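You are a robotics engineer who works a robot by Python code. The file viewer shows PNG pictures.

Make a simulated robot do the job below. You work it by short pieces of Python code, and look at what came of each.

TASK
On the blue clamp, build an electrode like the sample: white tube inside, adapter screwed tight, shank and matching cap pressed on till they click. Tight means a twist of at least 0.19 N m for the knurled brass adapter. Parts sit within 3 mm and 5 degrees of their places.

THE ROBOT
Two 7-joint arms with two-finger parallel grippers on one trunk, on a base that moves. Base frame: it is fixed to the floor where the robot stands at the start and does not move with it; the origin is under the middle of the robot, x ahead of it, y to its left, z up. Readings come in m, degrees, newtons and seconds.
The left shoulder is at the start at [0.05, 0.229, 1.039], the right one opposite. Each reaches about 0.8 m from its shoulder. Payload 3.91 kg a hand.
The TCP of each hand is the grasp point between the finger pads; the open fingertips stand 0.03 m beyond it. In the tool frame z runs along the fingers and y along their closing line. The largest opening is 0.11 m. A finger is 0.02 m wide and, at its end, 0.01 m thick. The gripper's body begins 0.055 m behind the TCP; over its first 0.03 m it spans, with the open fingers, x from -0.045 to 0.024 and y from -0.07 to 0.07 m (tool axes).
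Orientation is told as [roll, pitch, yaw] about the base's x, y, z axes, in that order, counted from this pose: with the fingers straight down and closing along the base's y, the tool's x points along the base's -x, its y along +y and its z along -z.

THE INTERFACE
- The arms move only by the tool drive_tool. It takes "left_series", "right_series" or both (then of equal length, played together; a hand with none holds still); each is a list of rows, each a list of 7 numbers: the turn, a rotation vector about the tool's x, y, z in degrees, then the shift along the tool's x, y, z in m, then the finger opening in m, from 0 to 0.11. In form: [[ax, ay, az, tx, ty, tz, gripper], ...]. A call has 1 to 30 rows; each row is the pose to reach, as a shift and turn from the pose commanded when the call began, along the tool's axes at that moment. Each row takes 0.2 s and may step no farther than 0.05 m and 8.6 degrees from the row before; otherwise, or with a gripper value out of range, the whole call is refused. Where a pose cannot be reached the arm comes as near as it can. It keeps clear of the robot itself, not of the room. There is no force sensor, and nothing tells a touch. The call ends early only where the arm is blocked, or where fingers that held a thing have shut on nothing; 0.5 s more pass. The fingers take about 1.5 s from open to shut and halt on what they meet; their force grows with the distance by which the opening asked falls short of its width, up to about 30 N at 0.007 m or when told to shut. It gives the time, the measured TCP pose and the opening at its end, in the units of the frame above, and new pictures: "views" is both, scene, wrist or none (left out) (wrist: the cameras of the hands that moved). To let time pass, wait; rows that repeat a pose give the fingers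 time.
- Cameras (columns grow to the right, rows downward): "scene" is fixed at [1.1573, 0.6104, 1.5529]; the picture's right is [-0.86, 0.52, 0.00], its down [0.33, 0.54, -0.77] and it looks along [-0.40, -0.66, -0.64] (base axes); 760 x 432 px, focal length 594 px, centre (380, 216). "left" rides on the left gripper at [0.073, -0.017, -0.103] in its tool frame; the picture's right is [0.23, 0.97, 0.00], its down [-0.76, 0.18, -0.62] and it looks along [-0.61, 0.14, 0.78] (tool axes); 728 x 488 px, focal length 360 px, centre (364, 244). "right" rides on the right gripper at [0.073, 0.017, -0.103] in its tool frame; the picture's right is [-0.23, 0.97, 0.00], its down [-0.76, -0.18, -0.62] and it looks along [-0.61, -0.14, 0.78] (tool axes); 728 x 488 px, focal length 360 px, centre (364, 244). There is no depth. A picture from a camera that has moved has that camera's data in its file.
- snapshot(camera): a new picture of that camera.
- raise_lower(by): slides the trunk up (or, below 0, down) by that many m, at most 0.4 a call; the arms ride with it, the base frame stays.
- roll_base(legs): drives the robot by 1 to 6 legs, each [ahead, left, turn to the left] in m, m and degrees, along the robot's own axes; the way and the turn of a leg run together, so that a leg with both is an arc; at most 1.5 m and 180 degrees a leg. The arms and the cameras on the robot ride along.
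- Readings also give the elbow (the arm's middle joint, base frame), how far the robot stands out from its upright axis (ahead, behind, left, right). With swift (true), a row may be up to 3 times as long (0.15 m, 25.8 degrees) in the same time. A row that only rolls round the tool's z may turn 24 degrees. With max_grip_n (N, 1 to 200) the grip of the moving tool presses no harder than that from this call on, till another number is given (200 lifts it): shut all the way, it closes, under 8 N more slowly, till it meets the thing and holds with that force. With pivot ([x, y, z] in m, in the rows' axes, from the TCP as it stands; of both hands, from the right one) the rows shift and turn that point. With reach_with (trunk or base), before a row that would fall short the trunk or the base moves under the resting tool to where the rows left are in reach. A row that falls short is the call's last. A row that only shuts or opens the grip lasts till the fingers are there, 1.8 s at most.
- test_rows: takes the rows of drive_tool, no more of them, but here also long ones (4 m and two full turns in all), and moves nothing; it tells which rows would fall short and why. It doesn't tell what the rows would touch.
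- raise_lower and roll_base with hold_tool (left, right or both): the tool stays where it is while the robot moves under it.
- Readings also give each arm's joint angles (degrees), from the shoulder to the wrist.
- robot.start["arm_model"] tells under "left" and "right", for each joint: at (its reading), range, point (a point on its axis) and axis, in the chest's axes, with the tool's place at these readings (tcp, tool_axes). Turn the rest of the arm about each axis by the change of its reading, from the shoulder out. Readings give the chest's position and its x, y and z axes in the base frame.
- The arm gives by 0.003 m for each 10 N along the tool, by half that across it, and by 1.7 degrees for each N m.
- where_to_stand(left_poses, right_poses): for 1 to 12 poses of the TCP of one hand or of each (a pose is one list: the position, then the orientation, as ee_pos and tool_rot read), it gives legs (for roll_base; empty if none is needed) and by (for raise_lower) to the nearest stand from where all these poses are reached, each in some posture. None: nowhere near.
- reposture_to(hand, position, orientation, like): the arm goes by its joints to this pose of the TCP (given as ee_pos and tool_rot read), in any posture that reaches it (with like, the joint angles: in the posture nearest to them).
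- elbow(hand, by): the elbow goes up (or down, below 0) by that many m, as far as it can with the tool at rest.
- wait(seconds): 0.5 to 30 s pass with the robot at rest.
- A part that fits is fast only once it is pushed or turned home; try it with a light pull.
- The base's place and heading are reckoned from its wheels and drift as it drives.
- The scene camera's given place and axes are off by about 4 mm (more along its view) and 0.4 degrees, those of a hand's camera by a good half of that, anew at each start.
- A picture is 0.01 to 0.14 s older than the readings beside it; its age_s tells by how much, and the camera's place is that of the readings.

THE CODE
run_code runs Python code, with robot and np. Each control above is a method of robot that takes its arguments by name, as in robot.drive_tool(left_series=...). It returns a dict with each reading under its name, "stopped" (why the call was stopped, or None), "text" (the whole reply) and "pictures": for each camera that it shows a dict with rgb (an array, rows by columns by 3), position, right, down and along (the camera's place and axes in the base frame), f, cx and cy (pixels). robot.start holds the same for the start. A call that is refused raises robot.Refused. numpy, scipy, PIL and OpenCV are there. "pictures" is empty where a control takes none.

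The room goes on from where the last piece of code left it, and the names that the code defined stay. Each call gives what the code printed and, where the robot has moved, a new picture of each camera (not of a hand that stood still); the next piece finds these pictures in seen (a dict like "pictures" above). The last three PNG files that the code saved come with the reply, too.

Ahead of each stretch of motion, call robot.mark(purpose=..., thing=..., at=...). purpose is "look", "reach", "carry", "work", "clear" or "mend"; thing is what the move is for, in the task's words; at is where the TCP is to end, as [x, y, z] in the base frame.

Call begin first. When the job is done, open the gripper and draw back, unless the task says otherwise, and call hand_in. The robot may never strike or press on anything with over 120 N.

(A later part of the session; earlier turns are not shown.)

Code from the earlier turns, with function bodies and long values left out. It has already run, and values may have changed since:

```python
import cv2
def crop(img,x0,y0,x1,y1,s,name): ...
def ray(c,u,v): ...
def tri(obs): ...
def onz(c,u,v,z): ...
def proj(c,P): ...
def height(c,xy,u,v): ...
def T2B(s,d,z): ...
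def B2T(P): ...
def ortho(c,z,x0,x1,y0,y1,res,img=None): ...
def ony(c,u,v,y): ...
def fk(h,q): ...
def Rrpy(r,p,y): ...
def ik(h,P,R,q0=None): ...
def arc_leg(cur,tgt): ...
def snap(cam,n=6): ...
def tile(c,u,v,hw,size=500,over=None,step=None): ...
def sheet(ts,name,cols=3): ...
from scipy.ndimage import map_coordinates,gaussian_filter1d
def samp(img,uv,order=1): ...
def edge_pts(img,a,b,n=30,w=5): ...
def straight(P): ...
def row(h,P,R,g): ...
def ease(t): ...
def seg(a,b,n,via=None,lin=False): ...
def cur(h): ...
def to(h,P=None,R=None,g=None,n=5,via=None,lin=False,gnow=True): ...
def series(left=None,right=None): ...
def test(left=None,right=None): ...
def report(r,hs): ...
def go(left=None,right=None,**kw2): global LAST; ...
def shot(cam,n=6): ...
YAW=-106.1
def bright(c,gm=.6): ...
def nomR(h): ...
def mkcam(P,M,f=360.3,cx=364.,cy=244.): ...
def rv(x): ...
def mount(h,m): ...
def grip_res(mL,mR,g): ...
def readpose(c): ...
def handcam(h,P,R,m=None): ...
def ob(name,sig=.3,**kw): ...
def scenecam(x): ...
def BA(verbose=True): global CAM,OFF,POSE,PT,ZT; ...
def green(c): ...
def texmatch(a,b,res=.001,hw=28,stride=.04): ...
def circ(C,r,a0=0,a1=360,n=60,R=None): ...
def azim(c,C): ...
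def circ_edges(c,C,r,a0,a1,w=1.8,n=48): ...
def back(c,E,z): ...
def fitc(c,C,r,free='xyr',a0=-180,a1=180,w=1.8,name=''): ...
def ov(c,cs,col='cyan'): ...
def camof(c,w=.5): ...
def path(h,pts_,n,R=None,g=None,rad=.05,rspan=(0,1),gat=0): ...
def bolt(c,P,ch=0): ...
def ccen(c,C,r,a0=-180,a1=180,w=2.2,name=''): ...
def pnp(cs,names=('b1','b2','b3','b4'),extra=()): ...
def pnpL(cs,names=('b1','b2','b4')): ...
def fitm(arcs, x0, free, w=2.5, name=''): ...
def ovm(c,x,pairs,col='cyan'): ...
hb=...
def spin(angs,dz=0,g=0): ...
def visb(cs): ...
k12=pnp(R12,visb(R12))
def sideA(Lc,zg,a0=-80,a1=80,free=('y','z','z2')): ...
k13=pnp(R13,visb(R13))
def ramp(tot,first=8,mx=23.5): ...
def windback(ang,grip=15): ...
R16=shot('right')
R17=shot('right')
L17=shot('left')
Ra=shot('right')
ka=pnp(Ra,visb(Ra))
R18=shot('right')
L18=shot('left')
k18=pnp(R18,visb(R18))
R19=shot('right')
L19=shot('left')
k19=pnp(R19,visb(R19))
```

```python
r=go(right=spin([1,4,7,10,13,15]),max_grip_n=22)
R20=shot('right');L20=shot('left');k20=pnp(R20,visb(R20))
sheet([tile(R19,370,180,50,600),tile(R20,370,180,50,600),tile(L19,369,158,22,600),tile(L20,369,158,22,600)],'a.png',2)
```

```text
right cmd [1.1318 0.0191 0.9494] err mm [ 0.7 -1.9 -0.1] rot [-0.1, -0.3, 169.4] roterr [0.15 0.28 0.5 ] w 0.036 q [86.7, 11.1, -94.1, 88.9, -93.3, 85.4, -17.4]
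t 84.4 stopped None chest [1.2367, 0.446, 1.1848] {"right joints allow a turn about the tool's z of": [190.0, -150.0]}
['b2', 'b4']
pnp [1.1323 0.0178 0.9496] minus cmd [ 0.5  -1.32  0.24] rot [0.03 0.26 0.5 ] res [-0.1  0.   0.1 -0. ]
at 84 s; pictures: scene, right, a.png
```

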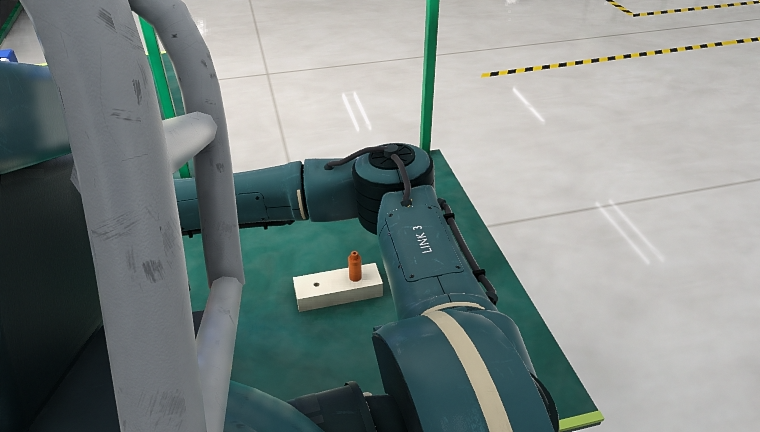

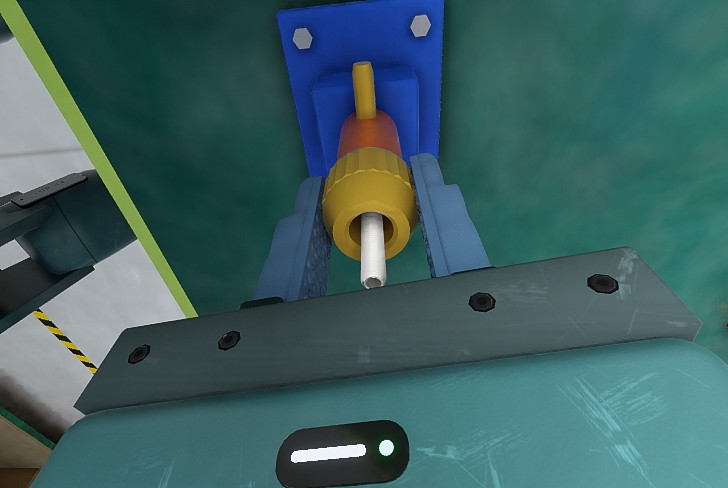

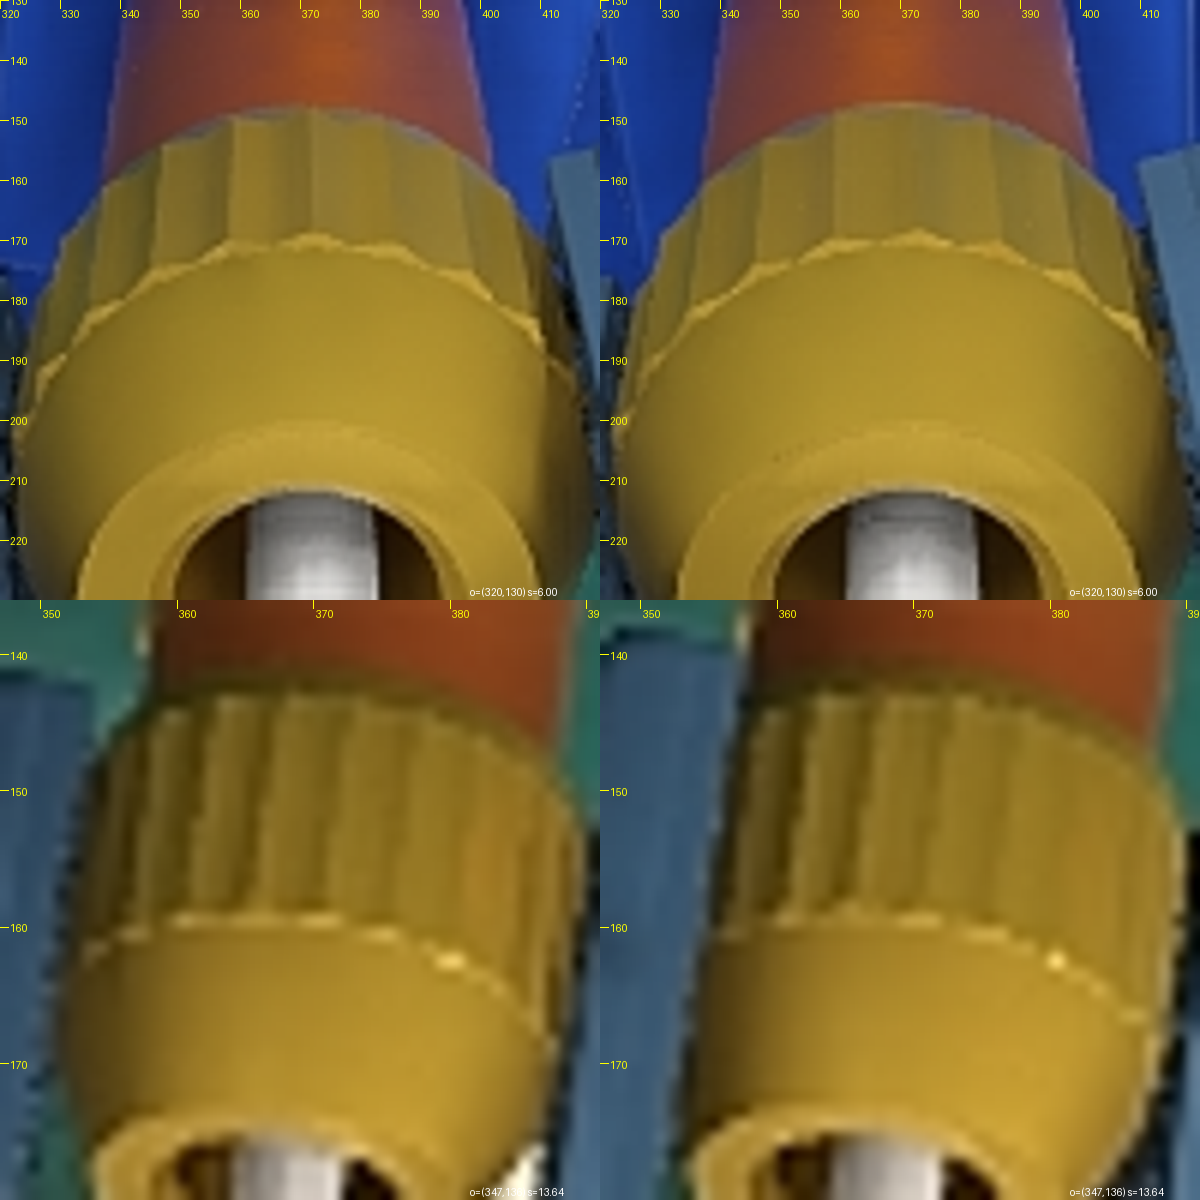

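```python
def knurl(k,ztop=.9542,span=55):
    x=fitm([(k,'z2','r2',-150,150)],dict(x=hb['x'],y=hb['y'],z2=ztop,r2=.014),['x','y'],name='')
    C=np.array([x['x'],x['y'],0]);az=azim(k,C);n=span*8+1;a=np.linspace(az-span,az+span,n)
    im=np.stack([samp(k['rgb'],proj(k,circ(C+[0,0,z],.0185,a[0],a[-1],n))) for z in np.linspace(ztop-.030,ztop-.018,30)])
    pr=np.log(im[...,0].mean(0));gr=np.abs(gaussian_filter1d(pr,2.5,order=1))
    from scipy.signal import find_peaks
    pk=find_peaks(gr,distance=44)[0];print('az',round(az,1),'ridges',a[pk].round(1),np.diff(a[pk]).round(1));return im
ims=[knurl(ka,.9549),knurl(k18),knurl(k19),knurl(k20)]
def unwrap(k,ztop=.9542):
    C=np.array([hb['x'],hb['y'],0]);rows=[]
    for t in np.linspace(0,1,60): rows.append(samp(k['rgb'],proj(k,circ(C+[0,0,ztop-.013*(1-t)],.0175-.0035*t,-60,110,680))))
    for t in np.linspace(0,1,20): rows.append(samp(k['rgb'],proj(k,circ(C+[0,0,ztop],.014-.004*t,-60,110,680))))
    g=np.log(np.stack(rows)[...,:2].mean(2)+1).astype(np.float32);g=cv2.GaussianBlur(g,(0,0),1.5)-cv2.GaussianBlur(g,(0,0),8);return np.clip(128+g*8000,0,255).astype(np.uint8)
im=np.concatenate([unwrap(k) for k in(k18,k19,k20)]);crop(im,0,0,680,240,2,'a.png')
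```

```text
{'x': 1132.28, 'y': 17.58, 'z2': 954.9, 'r2': 14.0} rms px 0.23
az 124.4 ridges [ 79.2  91.4 112.7 128.9 144.7 159.2 175.2] [12.2 21.2 16.2 15.8 14.5 16. ]
 {'x': 1132.0, 'y': 17.82, 'z2': 954.2, 'r2': 14.0} rms px 0.16
az 5.2 ridges [-40.  -21.8  -6.5   9.7  25.7  42.2  59.2] [18.2 15.2 16.2 16.  16.5 17. ]
 {'x': 1132.07, 'y': 17.99, 'z2': 954.2, 'r2': 14.0} rms px 0.21
az -7.2 ridges [-60.7 -42.9 -25.9 -10.2   5.8  22.1  39.1] [17.8 17.  15.8 16.  16.2 17. ]
 {'x': 1132.16, 'y': 17.76, 'z2': 954.2, 'r2': 14.0} rms px 0.25
az -22.0 ridges [-76.  -58.2 -41.7 -20.7  -9.5   6.8  23.8] [17.8 16.5 21.  11.2 16.2 17. ]
at 84 s; pictures: a.png
```

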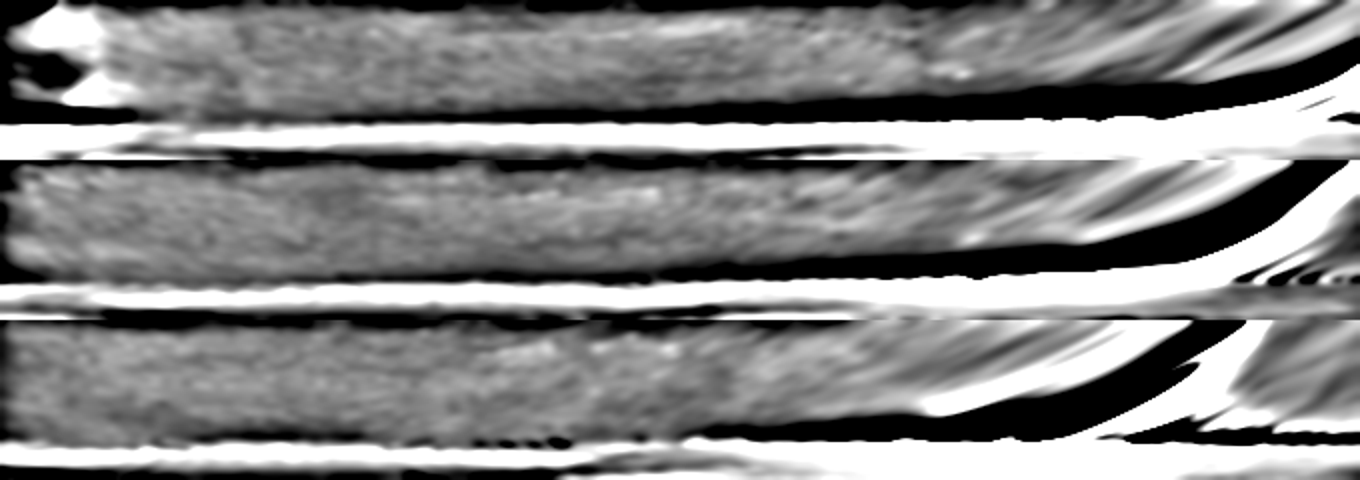

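```python
robot.mark(purpose='clear',thing='knurled brass adapter',at=[1.132,0.018,0.95])
r=go(right=spin([0],g=.048))
R21=shot('right');L21=shot('left');k21=pnp(R21,visb(R21));knurl(k21)
l21,x21=sideA(L21,.921,-30,80,('z2',))
sheet([tile(R20,370,180,50,600),tile(R21,370,180,50,600),tile(L20,369,158,22,600),tile(L21,369,158,22,600)],'a.png',2)
```

```text
right cmd [1.1318 0.0191 0.9494] err mm [-0.  -0.3 -0.8] rot [0.0, -0.3, 169.0] roterr [0.06 0.29 0.1 ] w 0.048 q [86.7, 11.1, -94.1, 89.0, -93.3, 85.4, -16.8]
t 85.0 stopped None chest [1.2368, 0.4462, 1.1848] {"right joints allow a turn about the tool's z of": [190.0, -150.0]}
['b2', 'b4']
pnp [1.1327 0.019  0.9494] minus cmd [ 0.95 -0.12  0.02] rot [0.   0.27 0.07] res [-0.1 -0.   0.1  0. ]
 {'x': 1132.17, 'y': 17.88, 'z2': 954.2, 'r2': 14.0} rms px 0.3
az -21.5 ridges [-75.5 -58.5 -41.8 -26.5  -9.8   6.5  23.7] [17.  16.8 15.2 16.8 16.2 17.2]
left shift [[0.29, -0.2], [0.37, -0.26], [0.26, -0.39]]
shoulder {'x': 1132.34, 'y': 17.71, 'z': 921.61, 'r': 16.01, 'z2': 930.15, 'r2': 9.88} rms px 0.36
adapter {'x': 1132.34, 'y': 17.71, 'z': 921.0, 'r': 18.57, 'z2': 954.26, 'r2': 14.0} rms px 0.28
at 85 s; pictures: scene, right, a.png
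```

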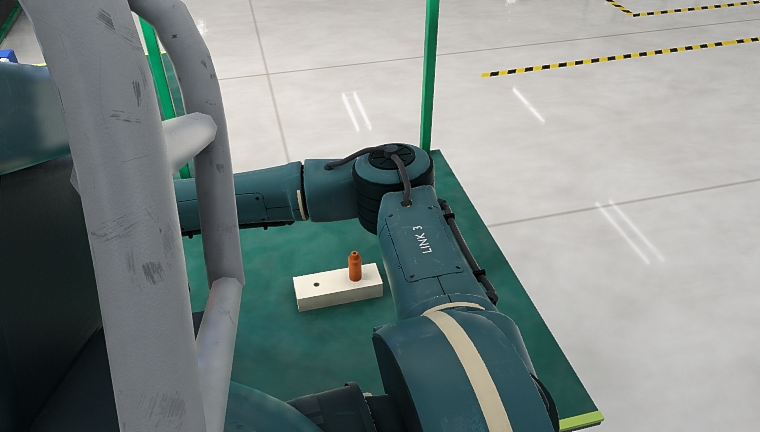

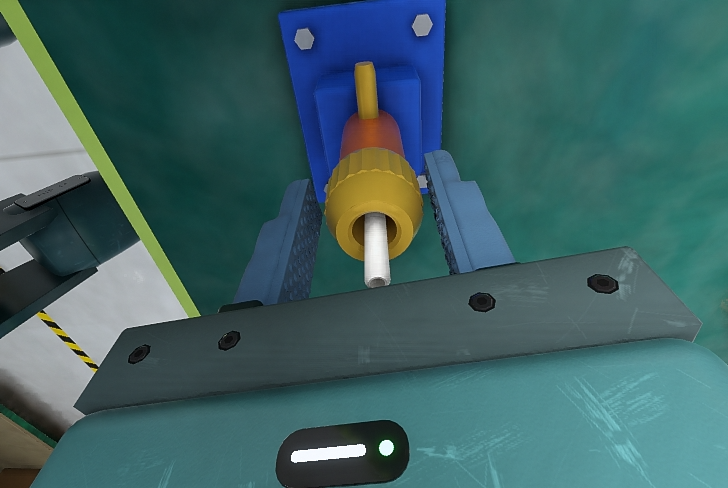

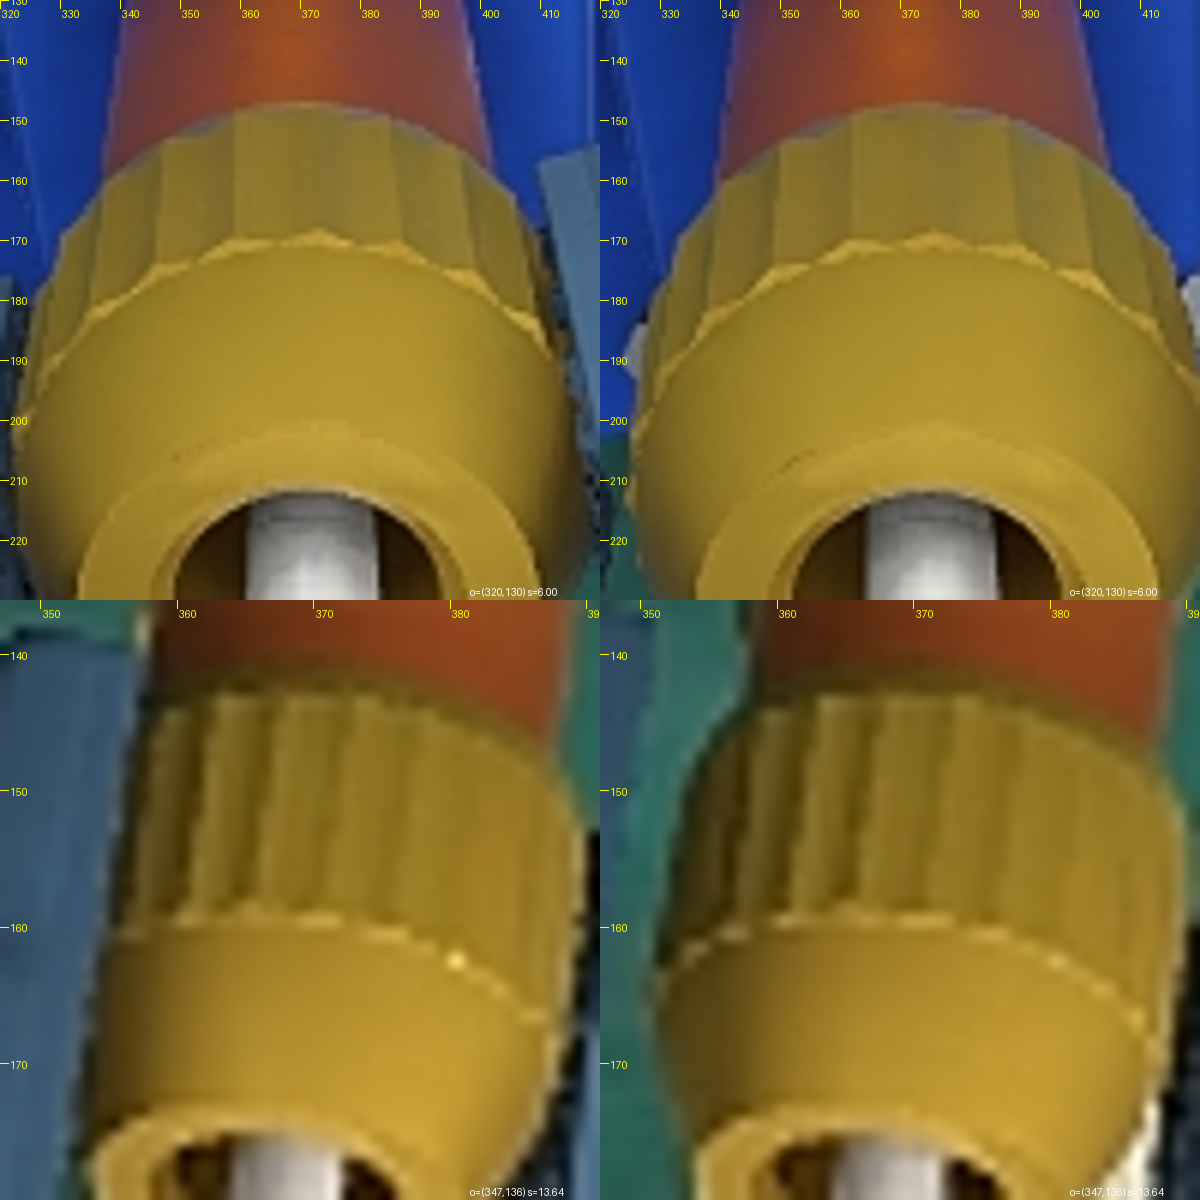

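```python
robot.mark(purpose='work',thing='knurled brass adapter',at=[1.132,0.018,0.95])
a=cur('right');P_=a[0]+[-.0004,-.0011,0]
r=go(right=[(P_,a[1],.042),(P_,a[1],0)]+[(P_,a[1]@rv([0,0,t]),0) for t in(2,4.5,7,9)],max_grip_n=30)
R22=shot('right');L22=shot('left');k22=pnp(R22,visb(R22));knurl(k22);pnpL(L22)
sheet([tile(R21,370,180,50,600),tile(R22,370,180,50,600),tile(L21,369,158,22,600),tile(L22,369,158,22,600)],'a.png',2)
```

```text
right cmd [1.1314 0.018  0.9494] err mm [-0.5  0.5  0. ] rot [0.0, -0.3, 161.6] roterr [0.1  0.28 1.7 ] w 0.0365 q [86.6, 11.0, -93.9, 88.7, -93.3, 85.6, -9.7]
t 86.7 stopped None chest [1.2368, 0.4463, 1.1848] {"right joints allow a turn about the tool's z of": [180.0, -160.0]}
['b2', 'b4']
pnp [1.1319 0.0181 0.9496] minus cmd [0.52 0.05 0.24] rot [0.12 0.23 1.71] res [-0.1  0.1  0.  -0.1]
 {'x': 1132.06, 'y': 17.93, 'z2': 954.2, 'r2': 14.0} rms px 0.3
az -29.9 ridges [-80.6 -63.1 -46.6 -30.4 -13.6   2.1  19.4] [17.5 16.5 16.2 16.8 15.8 17.2]
left shift [[0.32, -0.22], [0.48, -0.32], [0.27, -0.41]]
at 87 s; pictures: scene, right, a.png
```

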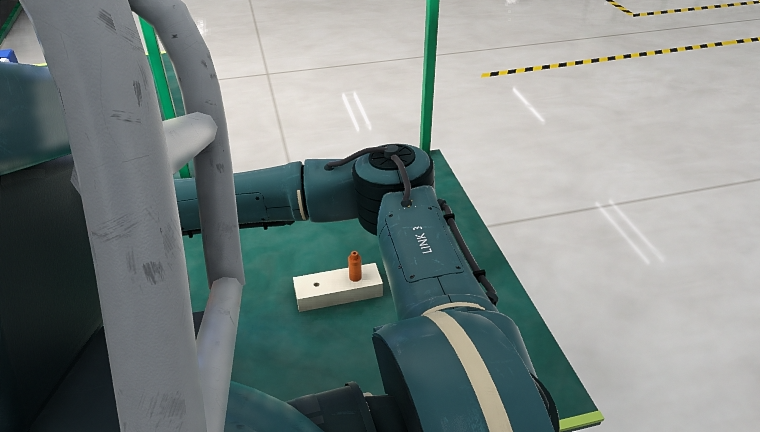

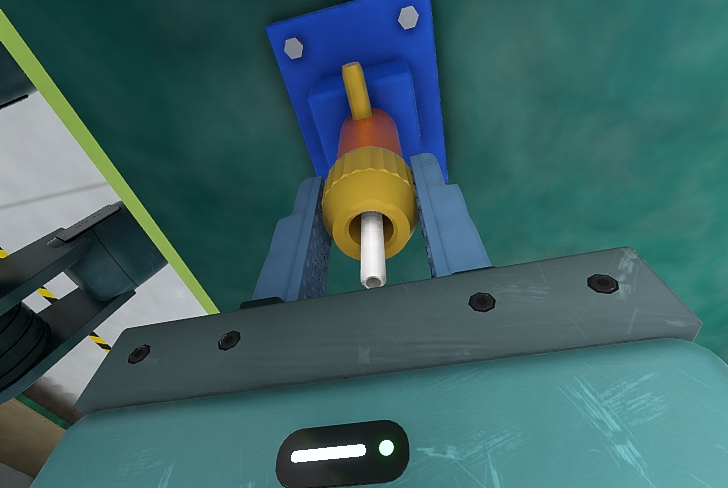

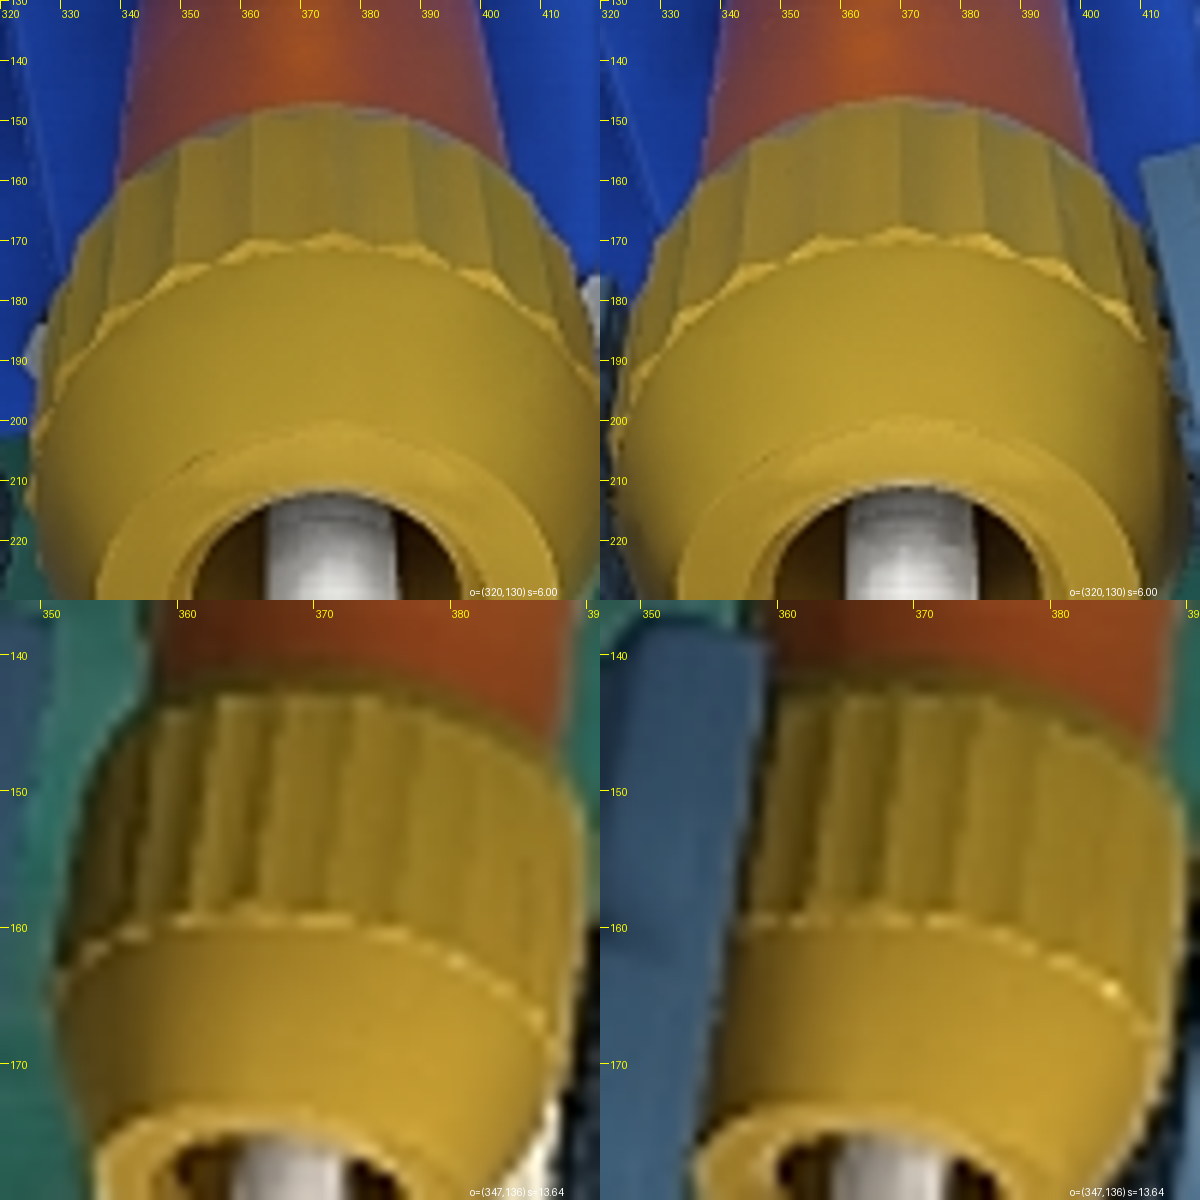

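```python
robot.mark(purpose='clear',thing='knurled brass adapter',at=[1.132,0.018,0.95])
r=go(right=spin([0],g=.048))
Sh=PT['shank'];P_=cur('right')[0];Pg=np.array([Sh[0]-.0004,Sh[1]+.0009,.8955])
robot.mark(purpose='reach',thing='shank',at=[0.829,-0.007,0.896])
w=path('right',[[P_[0],P_[1],1.07],[Pg[0],Pg[1],.99],Pg],23,R=Rrpy(0,0,YAW),rad=[.055,.05],rspan=(.08,.9));test(right=w)
print([(round(float(np.linalg.norm(x[0][:2]-P_[:2])),3),round(float(x[0][2]),3)) for x in w])
r=go(right=w)
R23=shot('right');L23=shot('left');c=camof(R23)
x=fitc(c,Sh,.0029,name='shank top',w=4);print('in tool',c['R'].T@(x[:3]-c['P'])*1e3)
x2=fitc(c,[*x[:2],.8497],.0103,'xy',name='shank bottom',a0=-75,a1=75,w=3);print('in tool',c['R'].T@(x2[:3]-c['P'])*1e3)
sheet([tile(c,370,205,65,700,ov(c,[x,x2])),tile(L23,368,175,40,700)],'a.png',2)
```

```text
right cmd [1.1314 0.018  0.9494] err mm [ 0.7 -0.8  0.7] rot [0.1, 0.0, 160.1] roterr [-0.09  0.03  0.2 ] w 0.0483 q [86.6, 11.2, -93.8, 88.7, -93.3, 85.4, -8.4]
t 87.2 stopped None chest [1.2368, 0.4462, 1.1848] {"right joints allow a turn about the tool's z of": [180.0, -160.0]}
right_series max step 0.0333 7.8
every row is in reach
[(0.0, 0.952), (0.0, 0.958), (0.0, 0.97), (0.0, 0.985), (0.0, 1.004), (0.001, 1.027), (0.011, 1.05), (0.037, 1.059), (0.067, 1.052), (0.098, 1.044), (0.13, 1.036), (0.162, 1.027), (0.194, 1.019), (0.225, 1.011), (0.254, 1.003), (0.28, 0.991), (0.297, 0.972), (0.303, 0.95), (0.304, 0.931), (0.304, 0.916), (0.304, 0.905), (0.304, 0.898), (0.304, 0.895)]
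right cmd [ 0.8287 -0.0066  0.8955] err mm [-0.3 -0.4  0.6] rot [-0.1, 0.2, -106.3] roterr [ 0.22  0.04 -0.2 ] w 0.0483 q [79.9, 41.1, -91.8, 75.3, -95.3, 80.1, -145.0]
t 92.2 stopped None chest [1.2367, 0.4462, 1.1845] {"right joints allow a turn about the tool's z of": [320.0, -20.0]}
shank top [828.36  -7.98 904.23   2.92] n 48 rms 0.05
in tool [-1.0511  0.2665 -8.3754]
shank bottom [828.29  -8.16 849.7   10.3 ] n 48 rms 0.1
in tool [-1.3328  0.3402 46.1529]
at 92 s; pictures: scene, right, a.png
```

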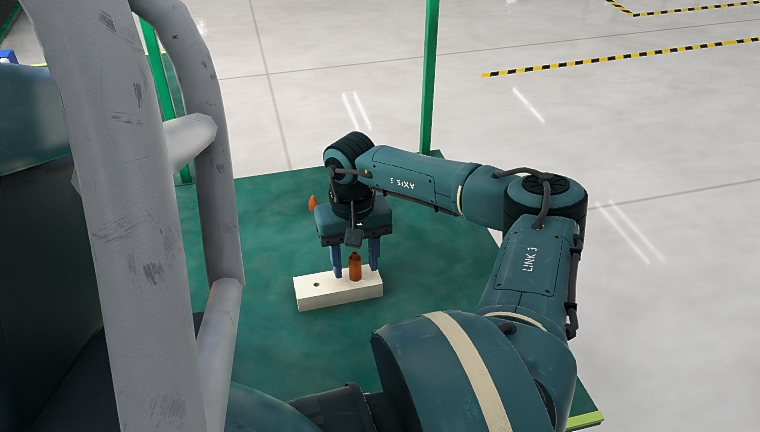

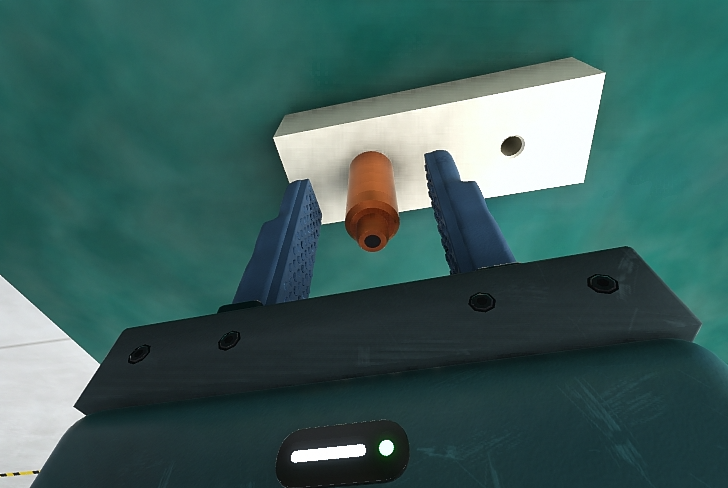

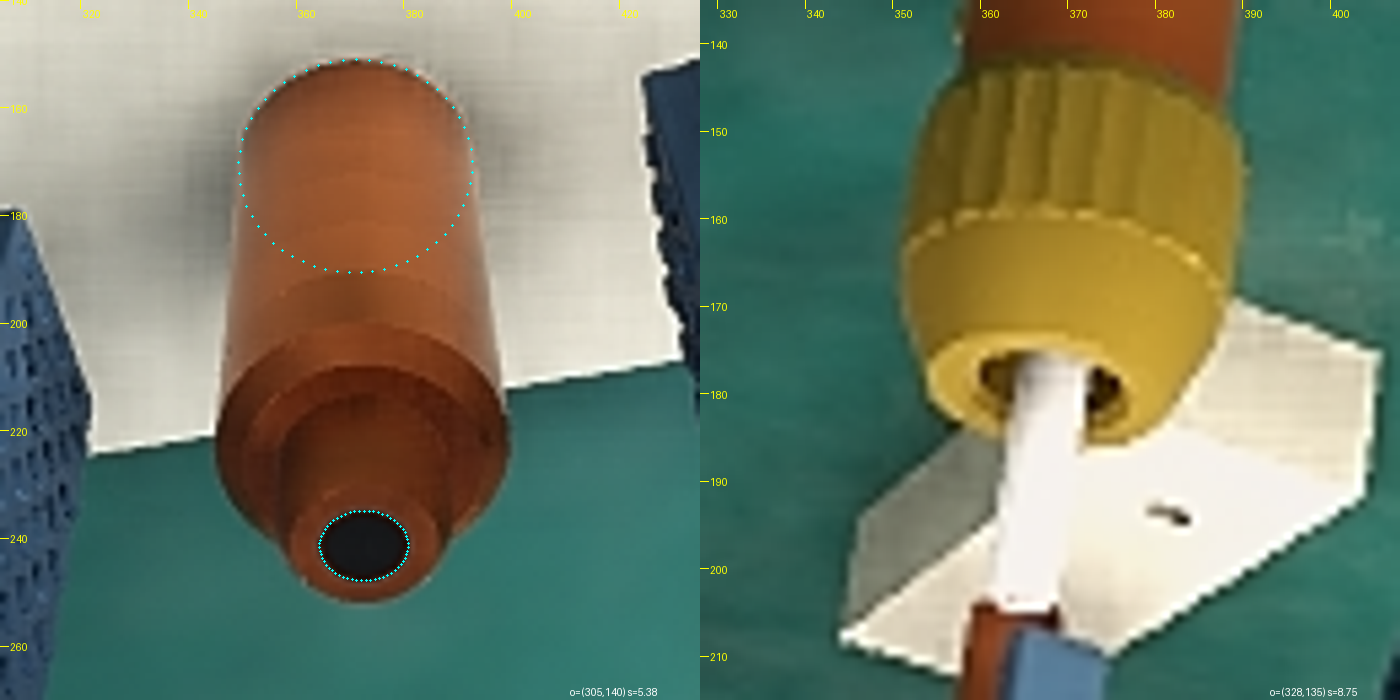

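```python
a=cur('right');P_=a[0]+a[1]@[-.0011,.0003,0]
r=go(right=[(P_,a[1],.035),(P_,a[1],0)],max_grip_n=30)
if .016<r['right_width']<.023:
    Pa=np.array([1.1318,.0179,1.058])
    robot.mark(purpose='carry',thing='shank',at=[1.132,0.018,1.0])
    r=go(right=path('right',[[P_[0],P_[1],1.03],[Pa[0],Pa[1],1.085],Pa],17,rad=[.09,.025]))
    R24=shot('right');L24=shot('left');k24=pnp(R24,visb(R24));l24=pnpL(L24)
    sheet([tile(k24,370,140,45,700),tile(k24,370,205,65,700),tile(L24,365,205,45,700)],'a.png',3)
```

```text
right cmd [ 0.8287 -0.0078  0.8955] err mm [0.8 1.4 0.7] rot [-0.1, 0.0, -106.0] roterr [0.03 0.1  0.1 ] w 0.0205 q [79.9, 40.8, -91.8, 74.7, -95.3, 80.1, -145.5]
t 93.1 stopped None chest [1.2368, 0.4462, 1.1845] {"right joints allow a turn about the tool's z of": [320.0, -20.0]}
right cmd [1.1318 0.0179 1.058 ] err mm [ 0.2 -2.2 -0.5] rot [-0.1, 0.0, -106.1] roterr [0.03 0.1  0.  ] w 0.0205 q [96.0, 10.8, -86.0, 87.7, -84.2, 95.5, -102.6]
t 96.9 stopped None chest [1.2354, 0.4455, 1.1835] {"right joints allow a turn about the tool's z of": [280.0, -70.0]}
['b1', 'b2', 'b3', 'b4']
pnp [1.132  0.0163 1.0571] minus cmd [ 0.23 -1.62 -0.94] rot [0.06 0.01 0.  ] res [ 0. -0. -0. -0.  0.  0. -0. -0.]
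left shift [[0.25, -0.26], [0.19, -0.34], [0.18, -0.4]]
at 97 s; pictures: scene, right
```

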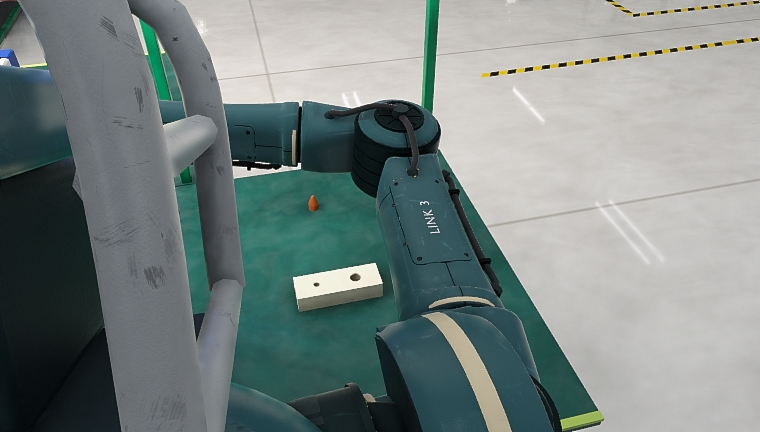

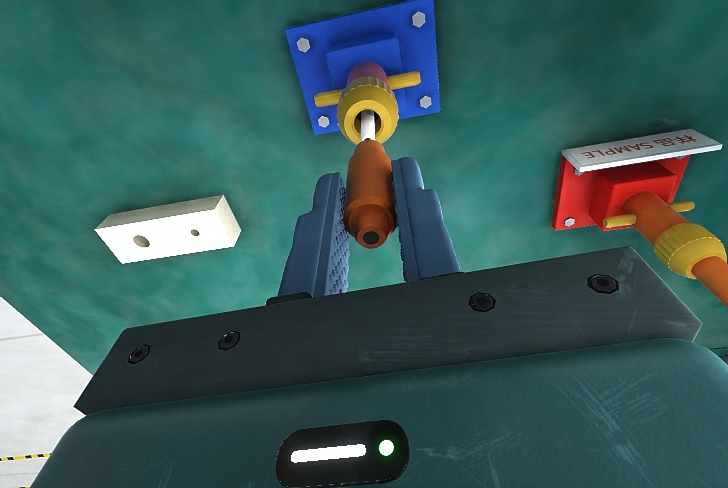

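```python
sheet([tile(k24,370,135,35,700),tile(L24,364,203,35,700),tile(k24,370,205,58,700),tile(L24,364,213,17,700)],'b.png',2)
```

```text
at 97 s; pictures: b.png
```

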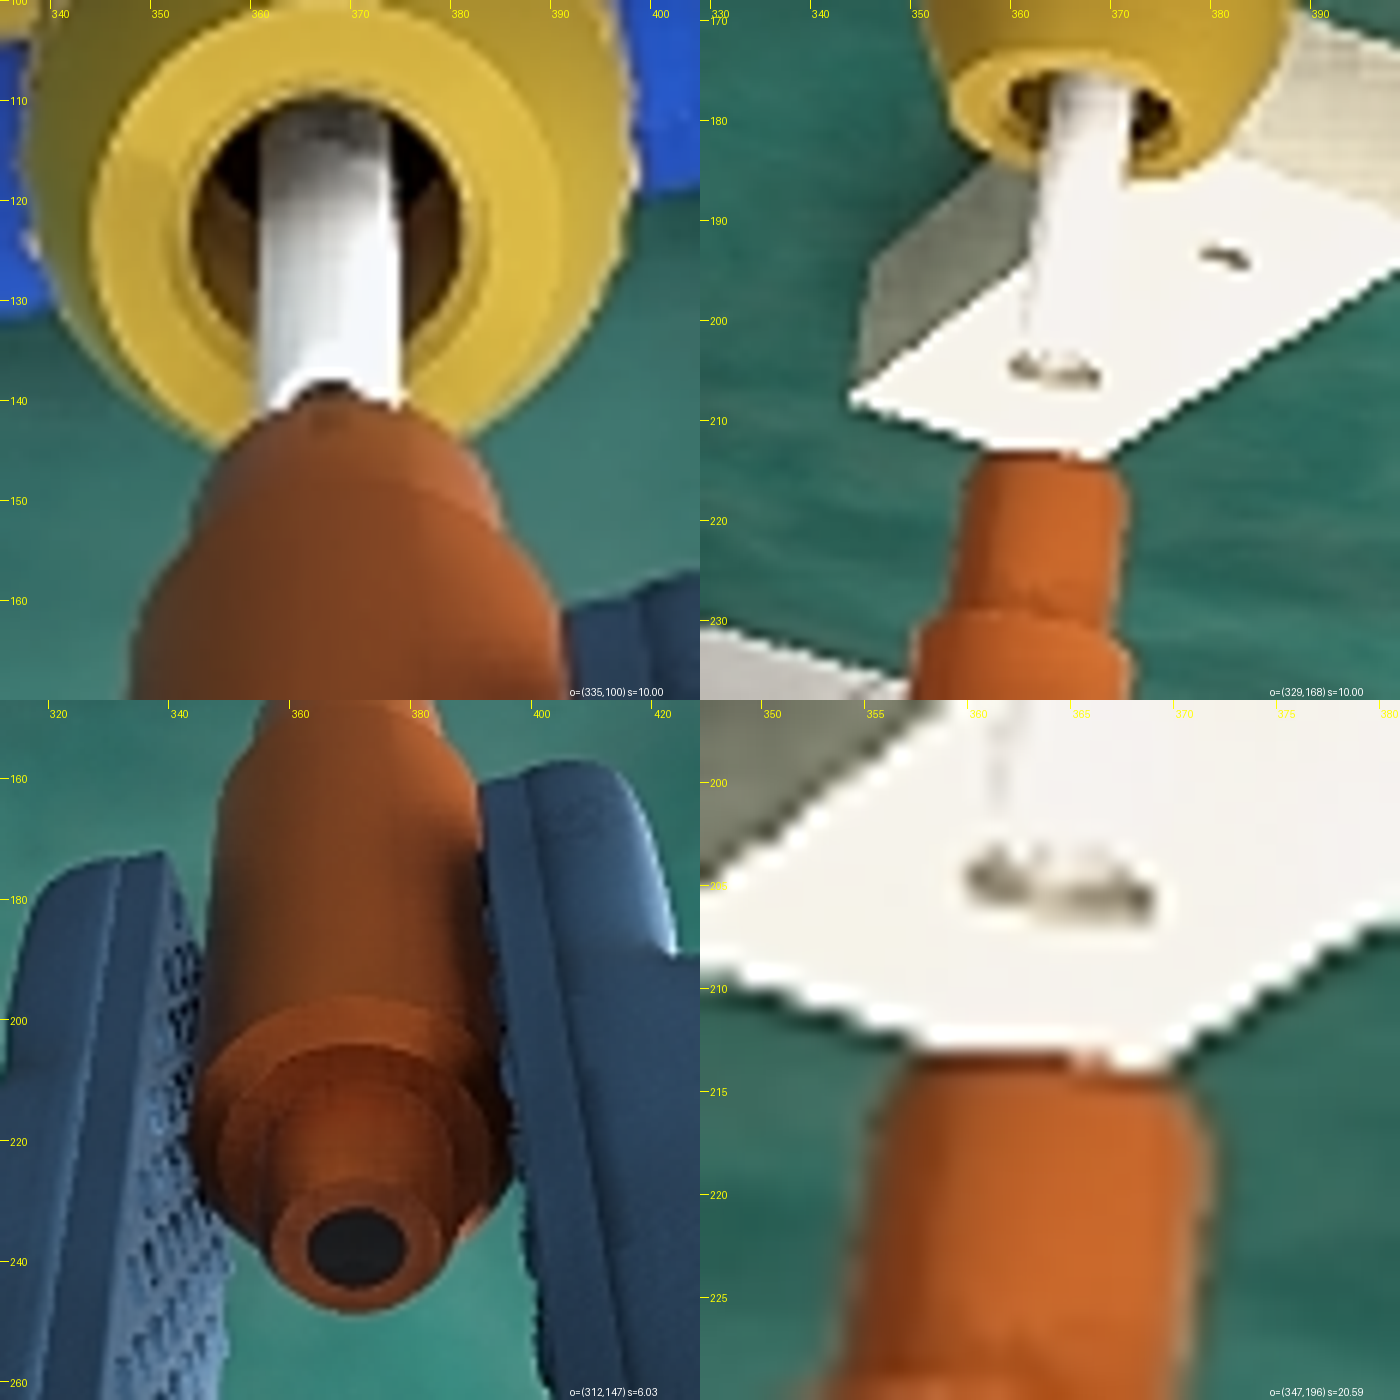

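```python
def axis2(obs):
    A_=[];b=[]
    for c,u,v in obs:
        o,d=ray(c,u,v);n=np.array([-d[1],d[0]]);n/=np.linalg.norm(n);A_.append(n);b.append(n@o[:2])
    return np.linalg.lstsq(np.array(A_),np.array(b),rcond=None)[0]
sp=axis2([(k24,369.6,150),(l24,363.2,221)]);tt=axis2([(k24,368.1,138),(l24,364.8,203.3)]);print('spigot',sp,'tube',tt,'body',axis2([(k24,369.9,166),(l24,361.3,236)]))
at=fitm([(k24,'z2','r2',-140,140),(l24,'z2','r2',-150,150)],dict(x=hb['x'],y=hb['y'],z2=.9542,r2=.014),['x','y','z2'],name='adapter top')
sb_=fitm([(l24,'z','r',-60,60),(l24,'z2','r2',-70,70)],dict(x=sp[0],y=sp[1],z=.9925,r=.0068,z2=1.0105,r2=.0103),['z','z2'],name='spigot end, body end')
st=fitm([(k24,'z','r',-180,180)],dict(x=sp[0],y=sp[1],z=sb_['z2']+.0545,r=.0029),['x','y','r'],w=4,name='top')
print('tube top (earlier views)',tri([(k13,370.7,261.8),(k12,373.8,260.0)]))
```

```text
spigot [1.1322 0.0163] tube [1.1319 0.0172] body [1.132  0.0161]
adapter top {'x': 1131.95, 'y': 17.68, 'z2': 954.07, 'r2': 14.0} rms px 0.24
spigot end, body end {'x': 1132.18, 'y': 16.32, 'z': 992.52, 'r': 6.8, 'z2': 1010.42, 'r2': 10.3} rms px 0.19
top {'x': 1132.11, 'y': 16.46, 'z': 1064.92, 'r': 2.95} rms px 0.11
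tube top (earlier views) (array([1.1321, 0.0174, 0.9801]), [np.float64(3.514684133062439e-05), np.float64(3.514684133062398e-05)])
at 97 s; pictures: none, as the robot has not moved
```

```python
a=cur('right');P_=a[0]+[-.00015,.0012,0]
robot.mark(purpose='work',thing='shank',at=[1.132,0.018,1.001])
r=go(right=[(P_-[0,0,z],a[1],0) for z in(.002,.006,.010,.014,.019,.026,.032,.037,.041,.046,.051,.055,.058,.061,.063)])
R25=shot('right');L25=shot('left');k25=pnp(R25,visb(R25));l25=pnpL(L25);print('body bottom',k25['P'][2]-.0467)
sheet([tile(R24,370,205,58,600),tile(R25,370,205,58,600),tile(L25,367,180,30,600)],'a.png',3)
```

```text
right cmd [1.1316 0.0191 0.995 ] err mm [ 0.1 -1.4  5.8] rot [0.0, -0.1, -106.1] roterr [-0.1   0.03  0.  ] w 0.0205 q [90.8, 11.5, -89.8, 89.5, -89.2, 90.4, -102.0]
t 100.1 stopped None chest [1.2356, 0.4457, 1.1837] {"right joints allow a turn about the tool's z of": [270.0, -70.0]}
['b1', 'b2', 'b4']
pnp [1.132  0.0176 1.0005] minus cmd [ 0.36 -1.5   5.5 ] rot [-0.09 -0.04  0.01] res [ 0.  0.  0. -0. -0.  0.]
left shift [[0.27, -0.16], [0.19, -0.23], [0.05, -0.31]]
body bottom 0.9537954625729788
at 100 s; pictures: scene, right, a.png
```

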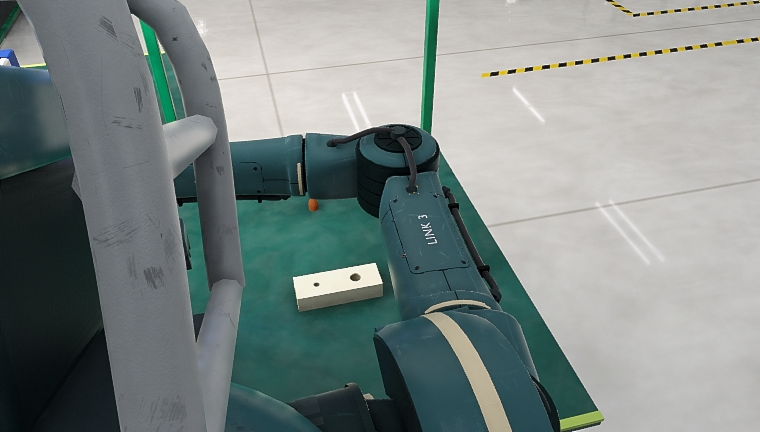

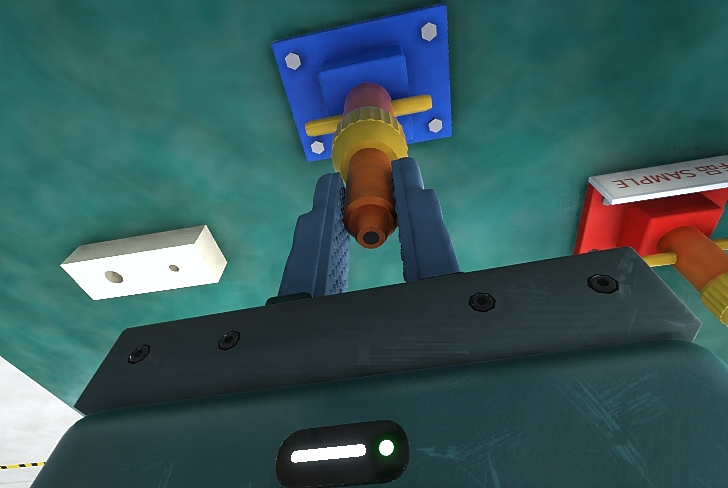

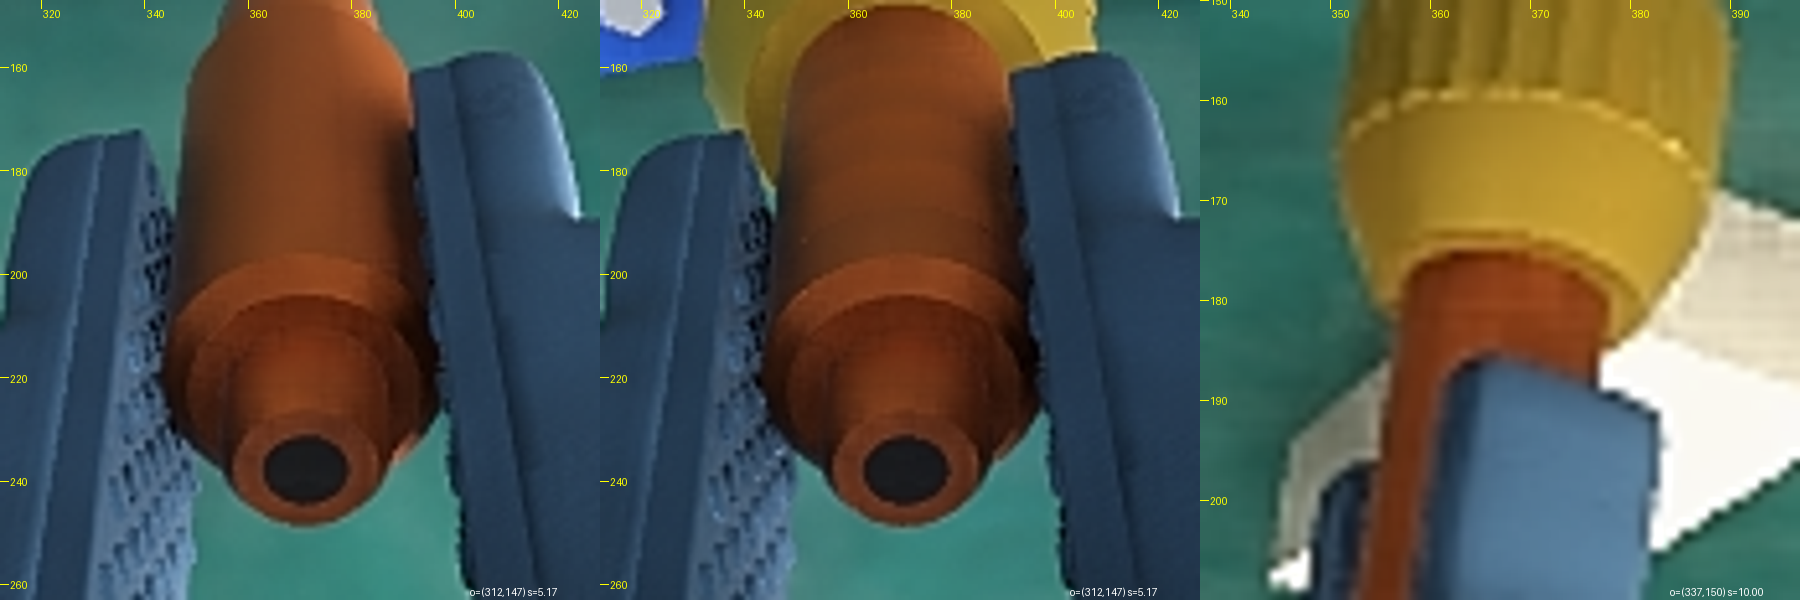

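```python
P_=cur('right')[0]
r=go(right=to('right',[P_[0],P_[1],.990],n=3))
R26=shot('right');k26=pnp(R26,visb(R26))
r=go(right=to('right',[P_[0],P_[1],1.003],n=5))
R27=shot('right');L27=shot('left');k27=pnp(R27,visb(R27));l27=pnpL(L27)
sheet([tile(R26,370,195,62,600),tile(R27,370,195,62,600),tile(L27,367,180,30,600)],'b.png',3)
```

```text
right cmd [1.1316 0.0191 0.99  ] err mm [ 0.1 -1.4 10.8] rot [0.1, -0.1, -106.1] roterr [-0.12 -0.07  0.  ] w 0.0205 q [90.7, 11.4, -89.8, 89.3, -89.3, 90.3, -102.1]
t 100.9 stopped None chest [1.2361, 0.4457, 1.1831] {"right joints allow a turn about the tool's z of": [270.0, -70.0]}
['b1', 'b2', 'b4']
pnp [1.1319 0.0175 1.0004] minus cmd [ 0.24 -1.61 10.4 ] rot [-0.12 -0.09  0.  ] res [ 0.  0.  0. -0. -0. -0.]
right cmd [1.1316 0.0191 1.003 ] err mm [ 0.2 -1.5 -2.2] rot [0.0, 0.0, -106.1] roterr [0. 0. 0.] w 0.0205 q [90.9, 11.4, -89.7, 89.6, -89.2, 90.5, -101.8]
t 102.1 stopped None chest [1.2351, 0.4445, 1.183] {"right joints allow a turn about the tool's z of": [270.0, -70.0]}
['b1', 'b2', 'b4']
pnp [1.1319 0.0174 1.0005] minus cmd [ 0.26 -1.71 -2.53] rot [-0.03 -0.02  0.01] res [ 0.  0. -0. -0.  0.  0.]
left shift [[-0.14, -0.33], [-0.02, -0.44], [-0.16, -0.51]]
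at 102 s; pictures: scene, b.png
```

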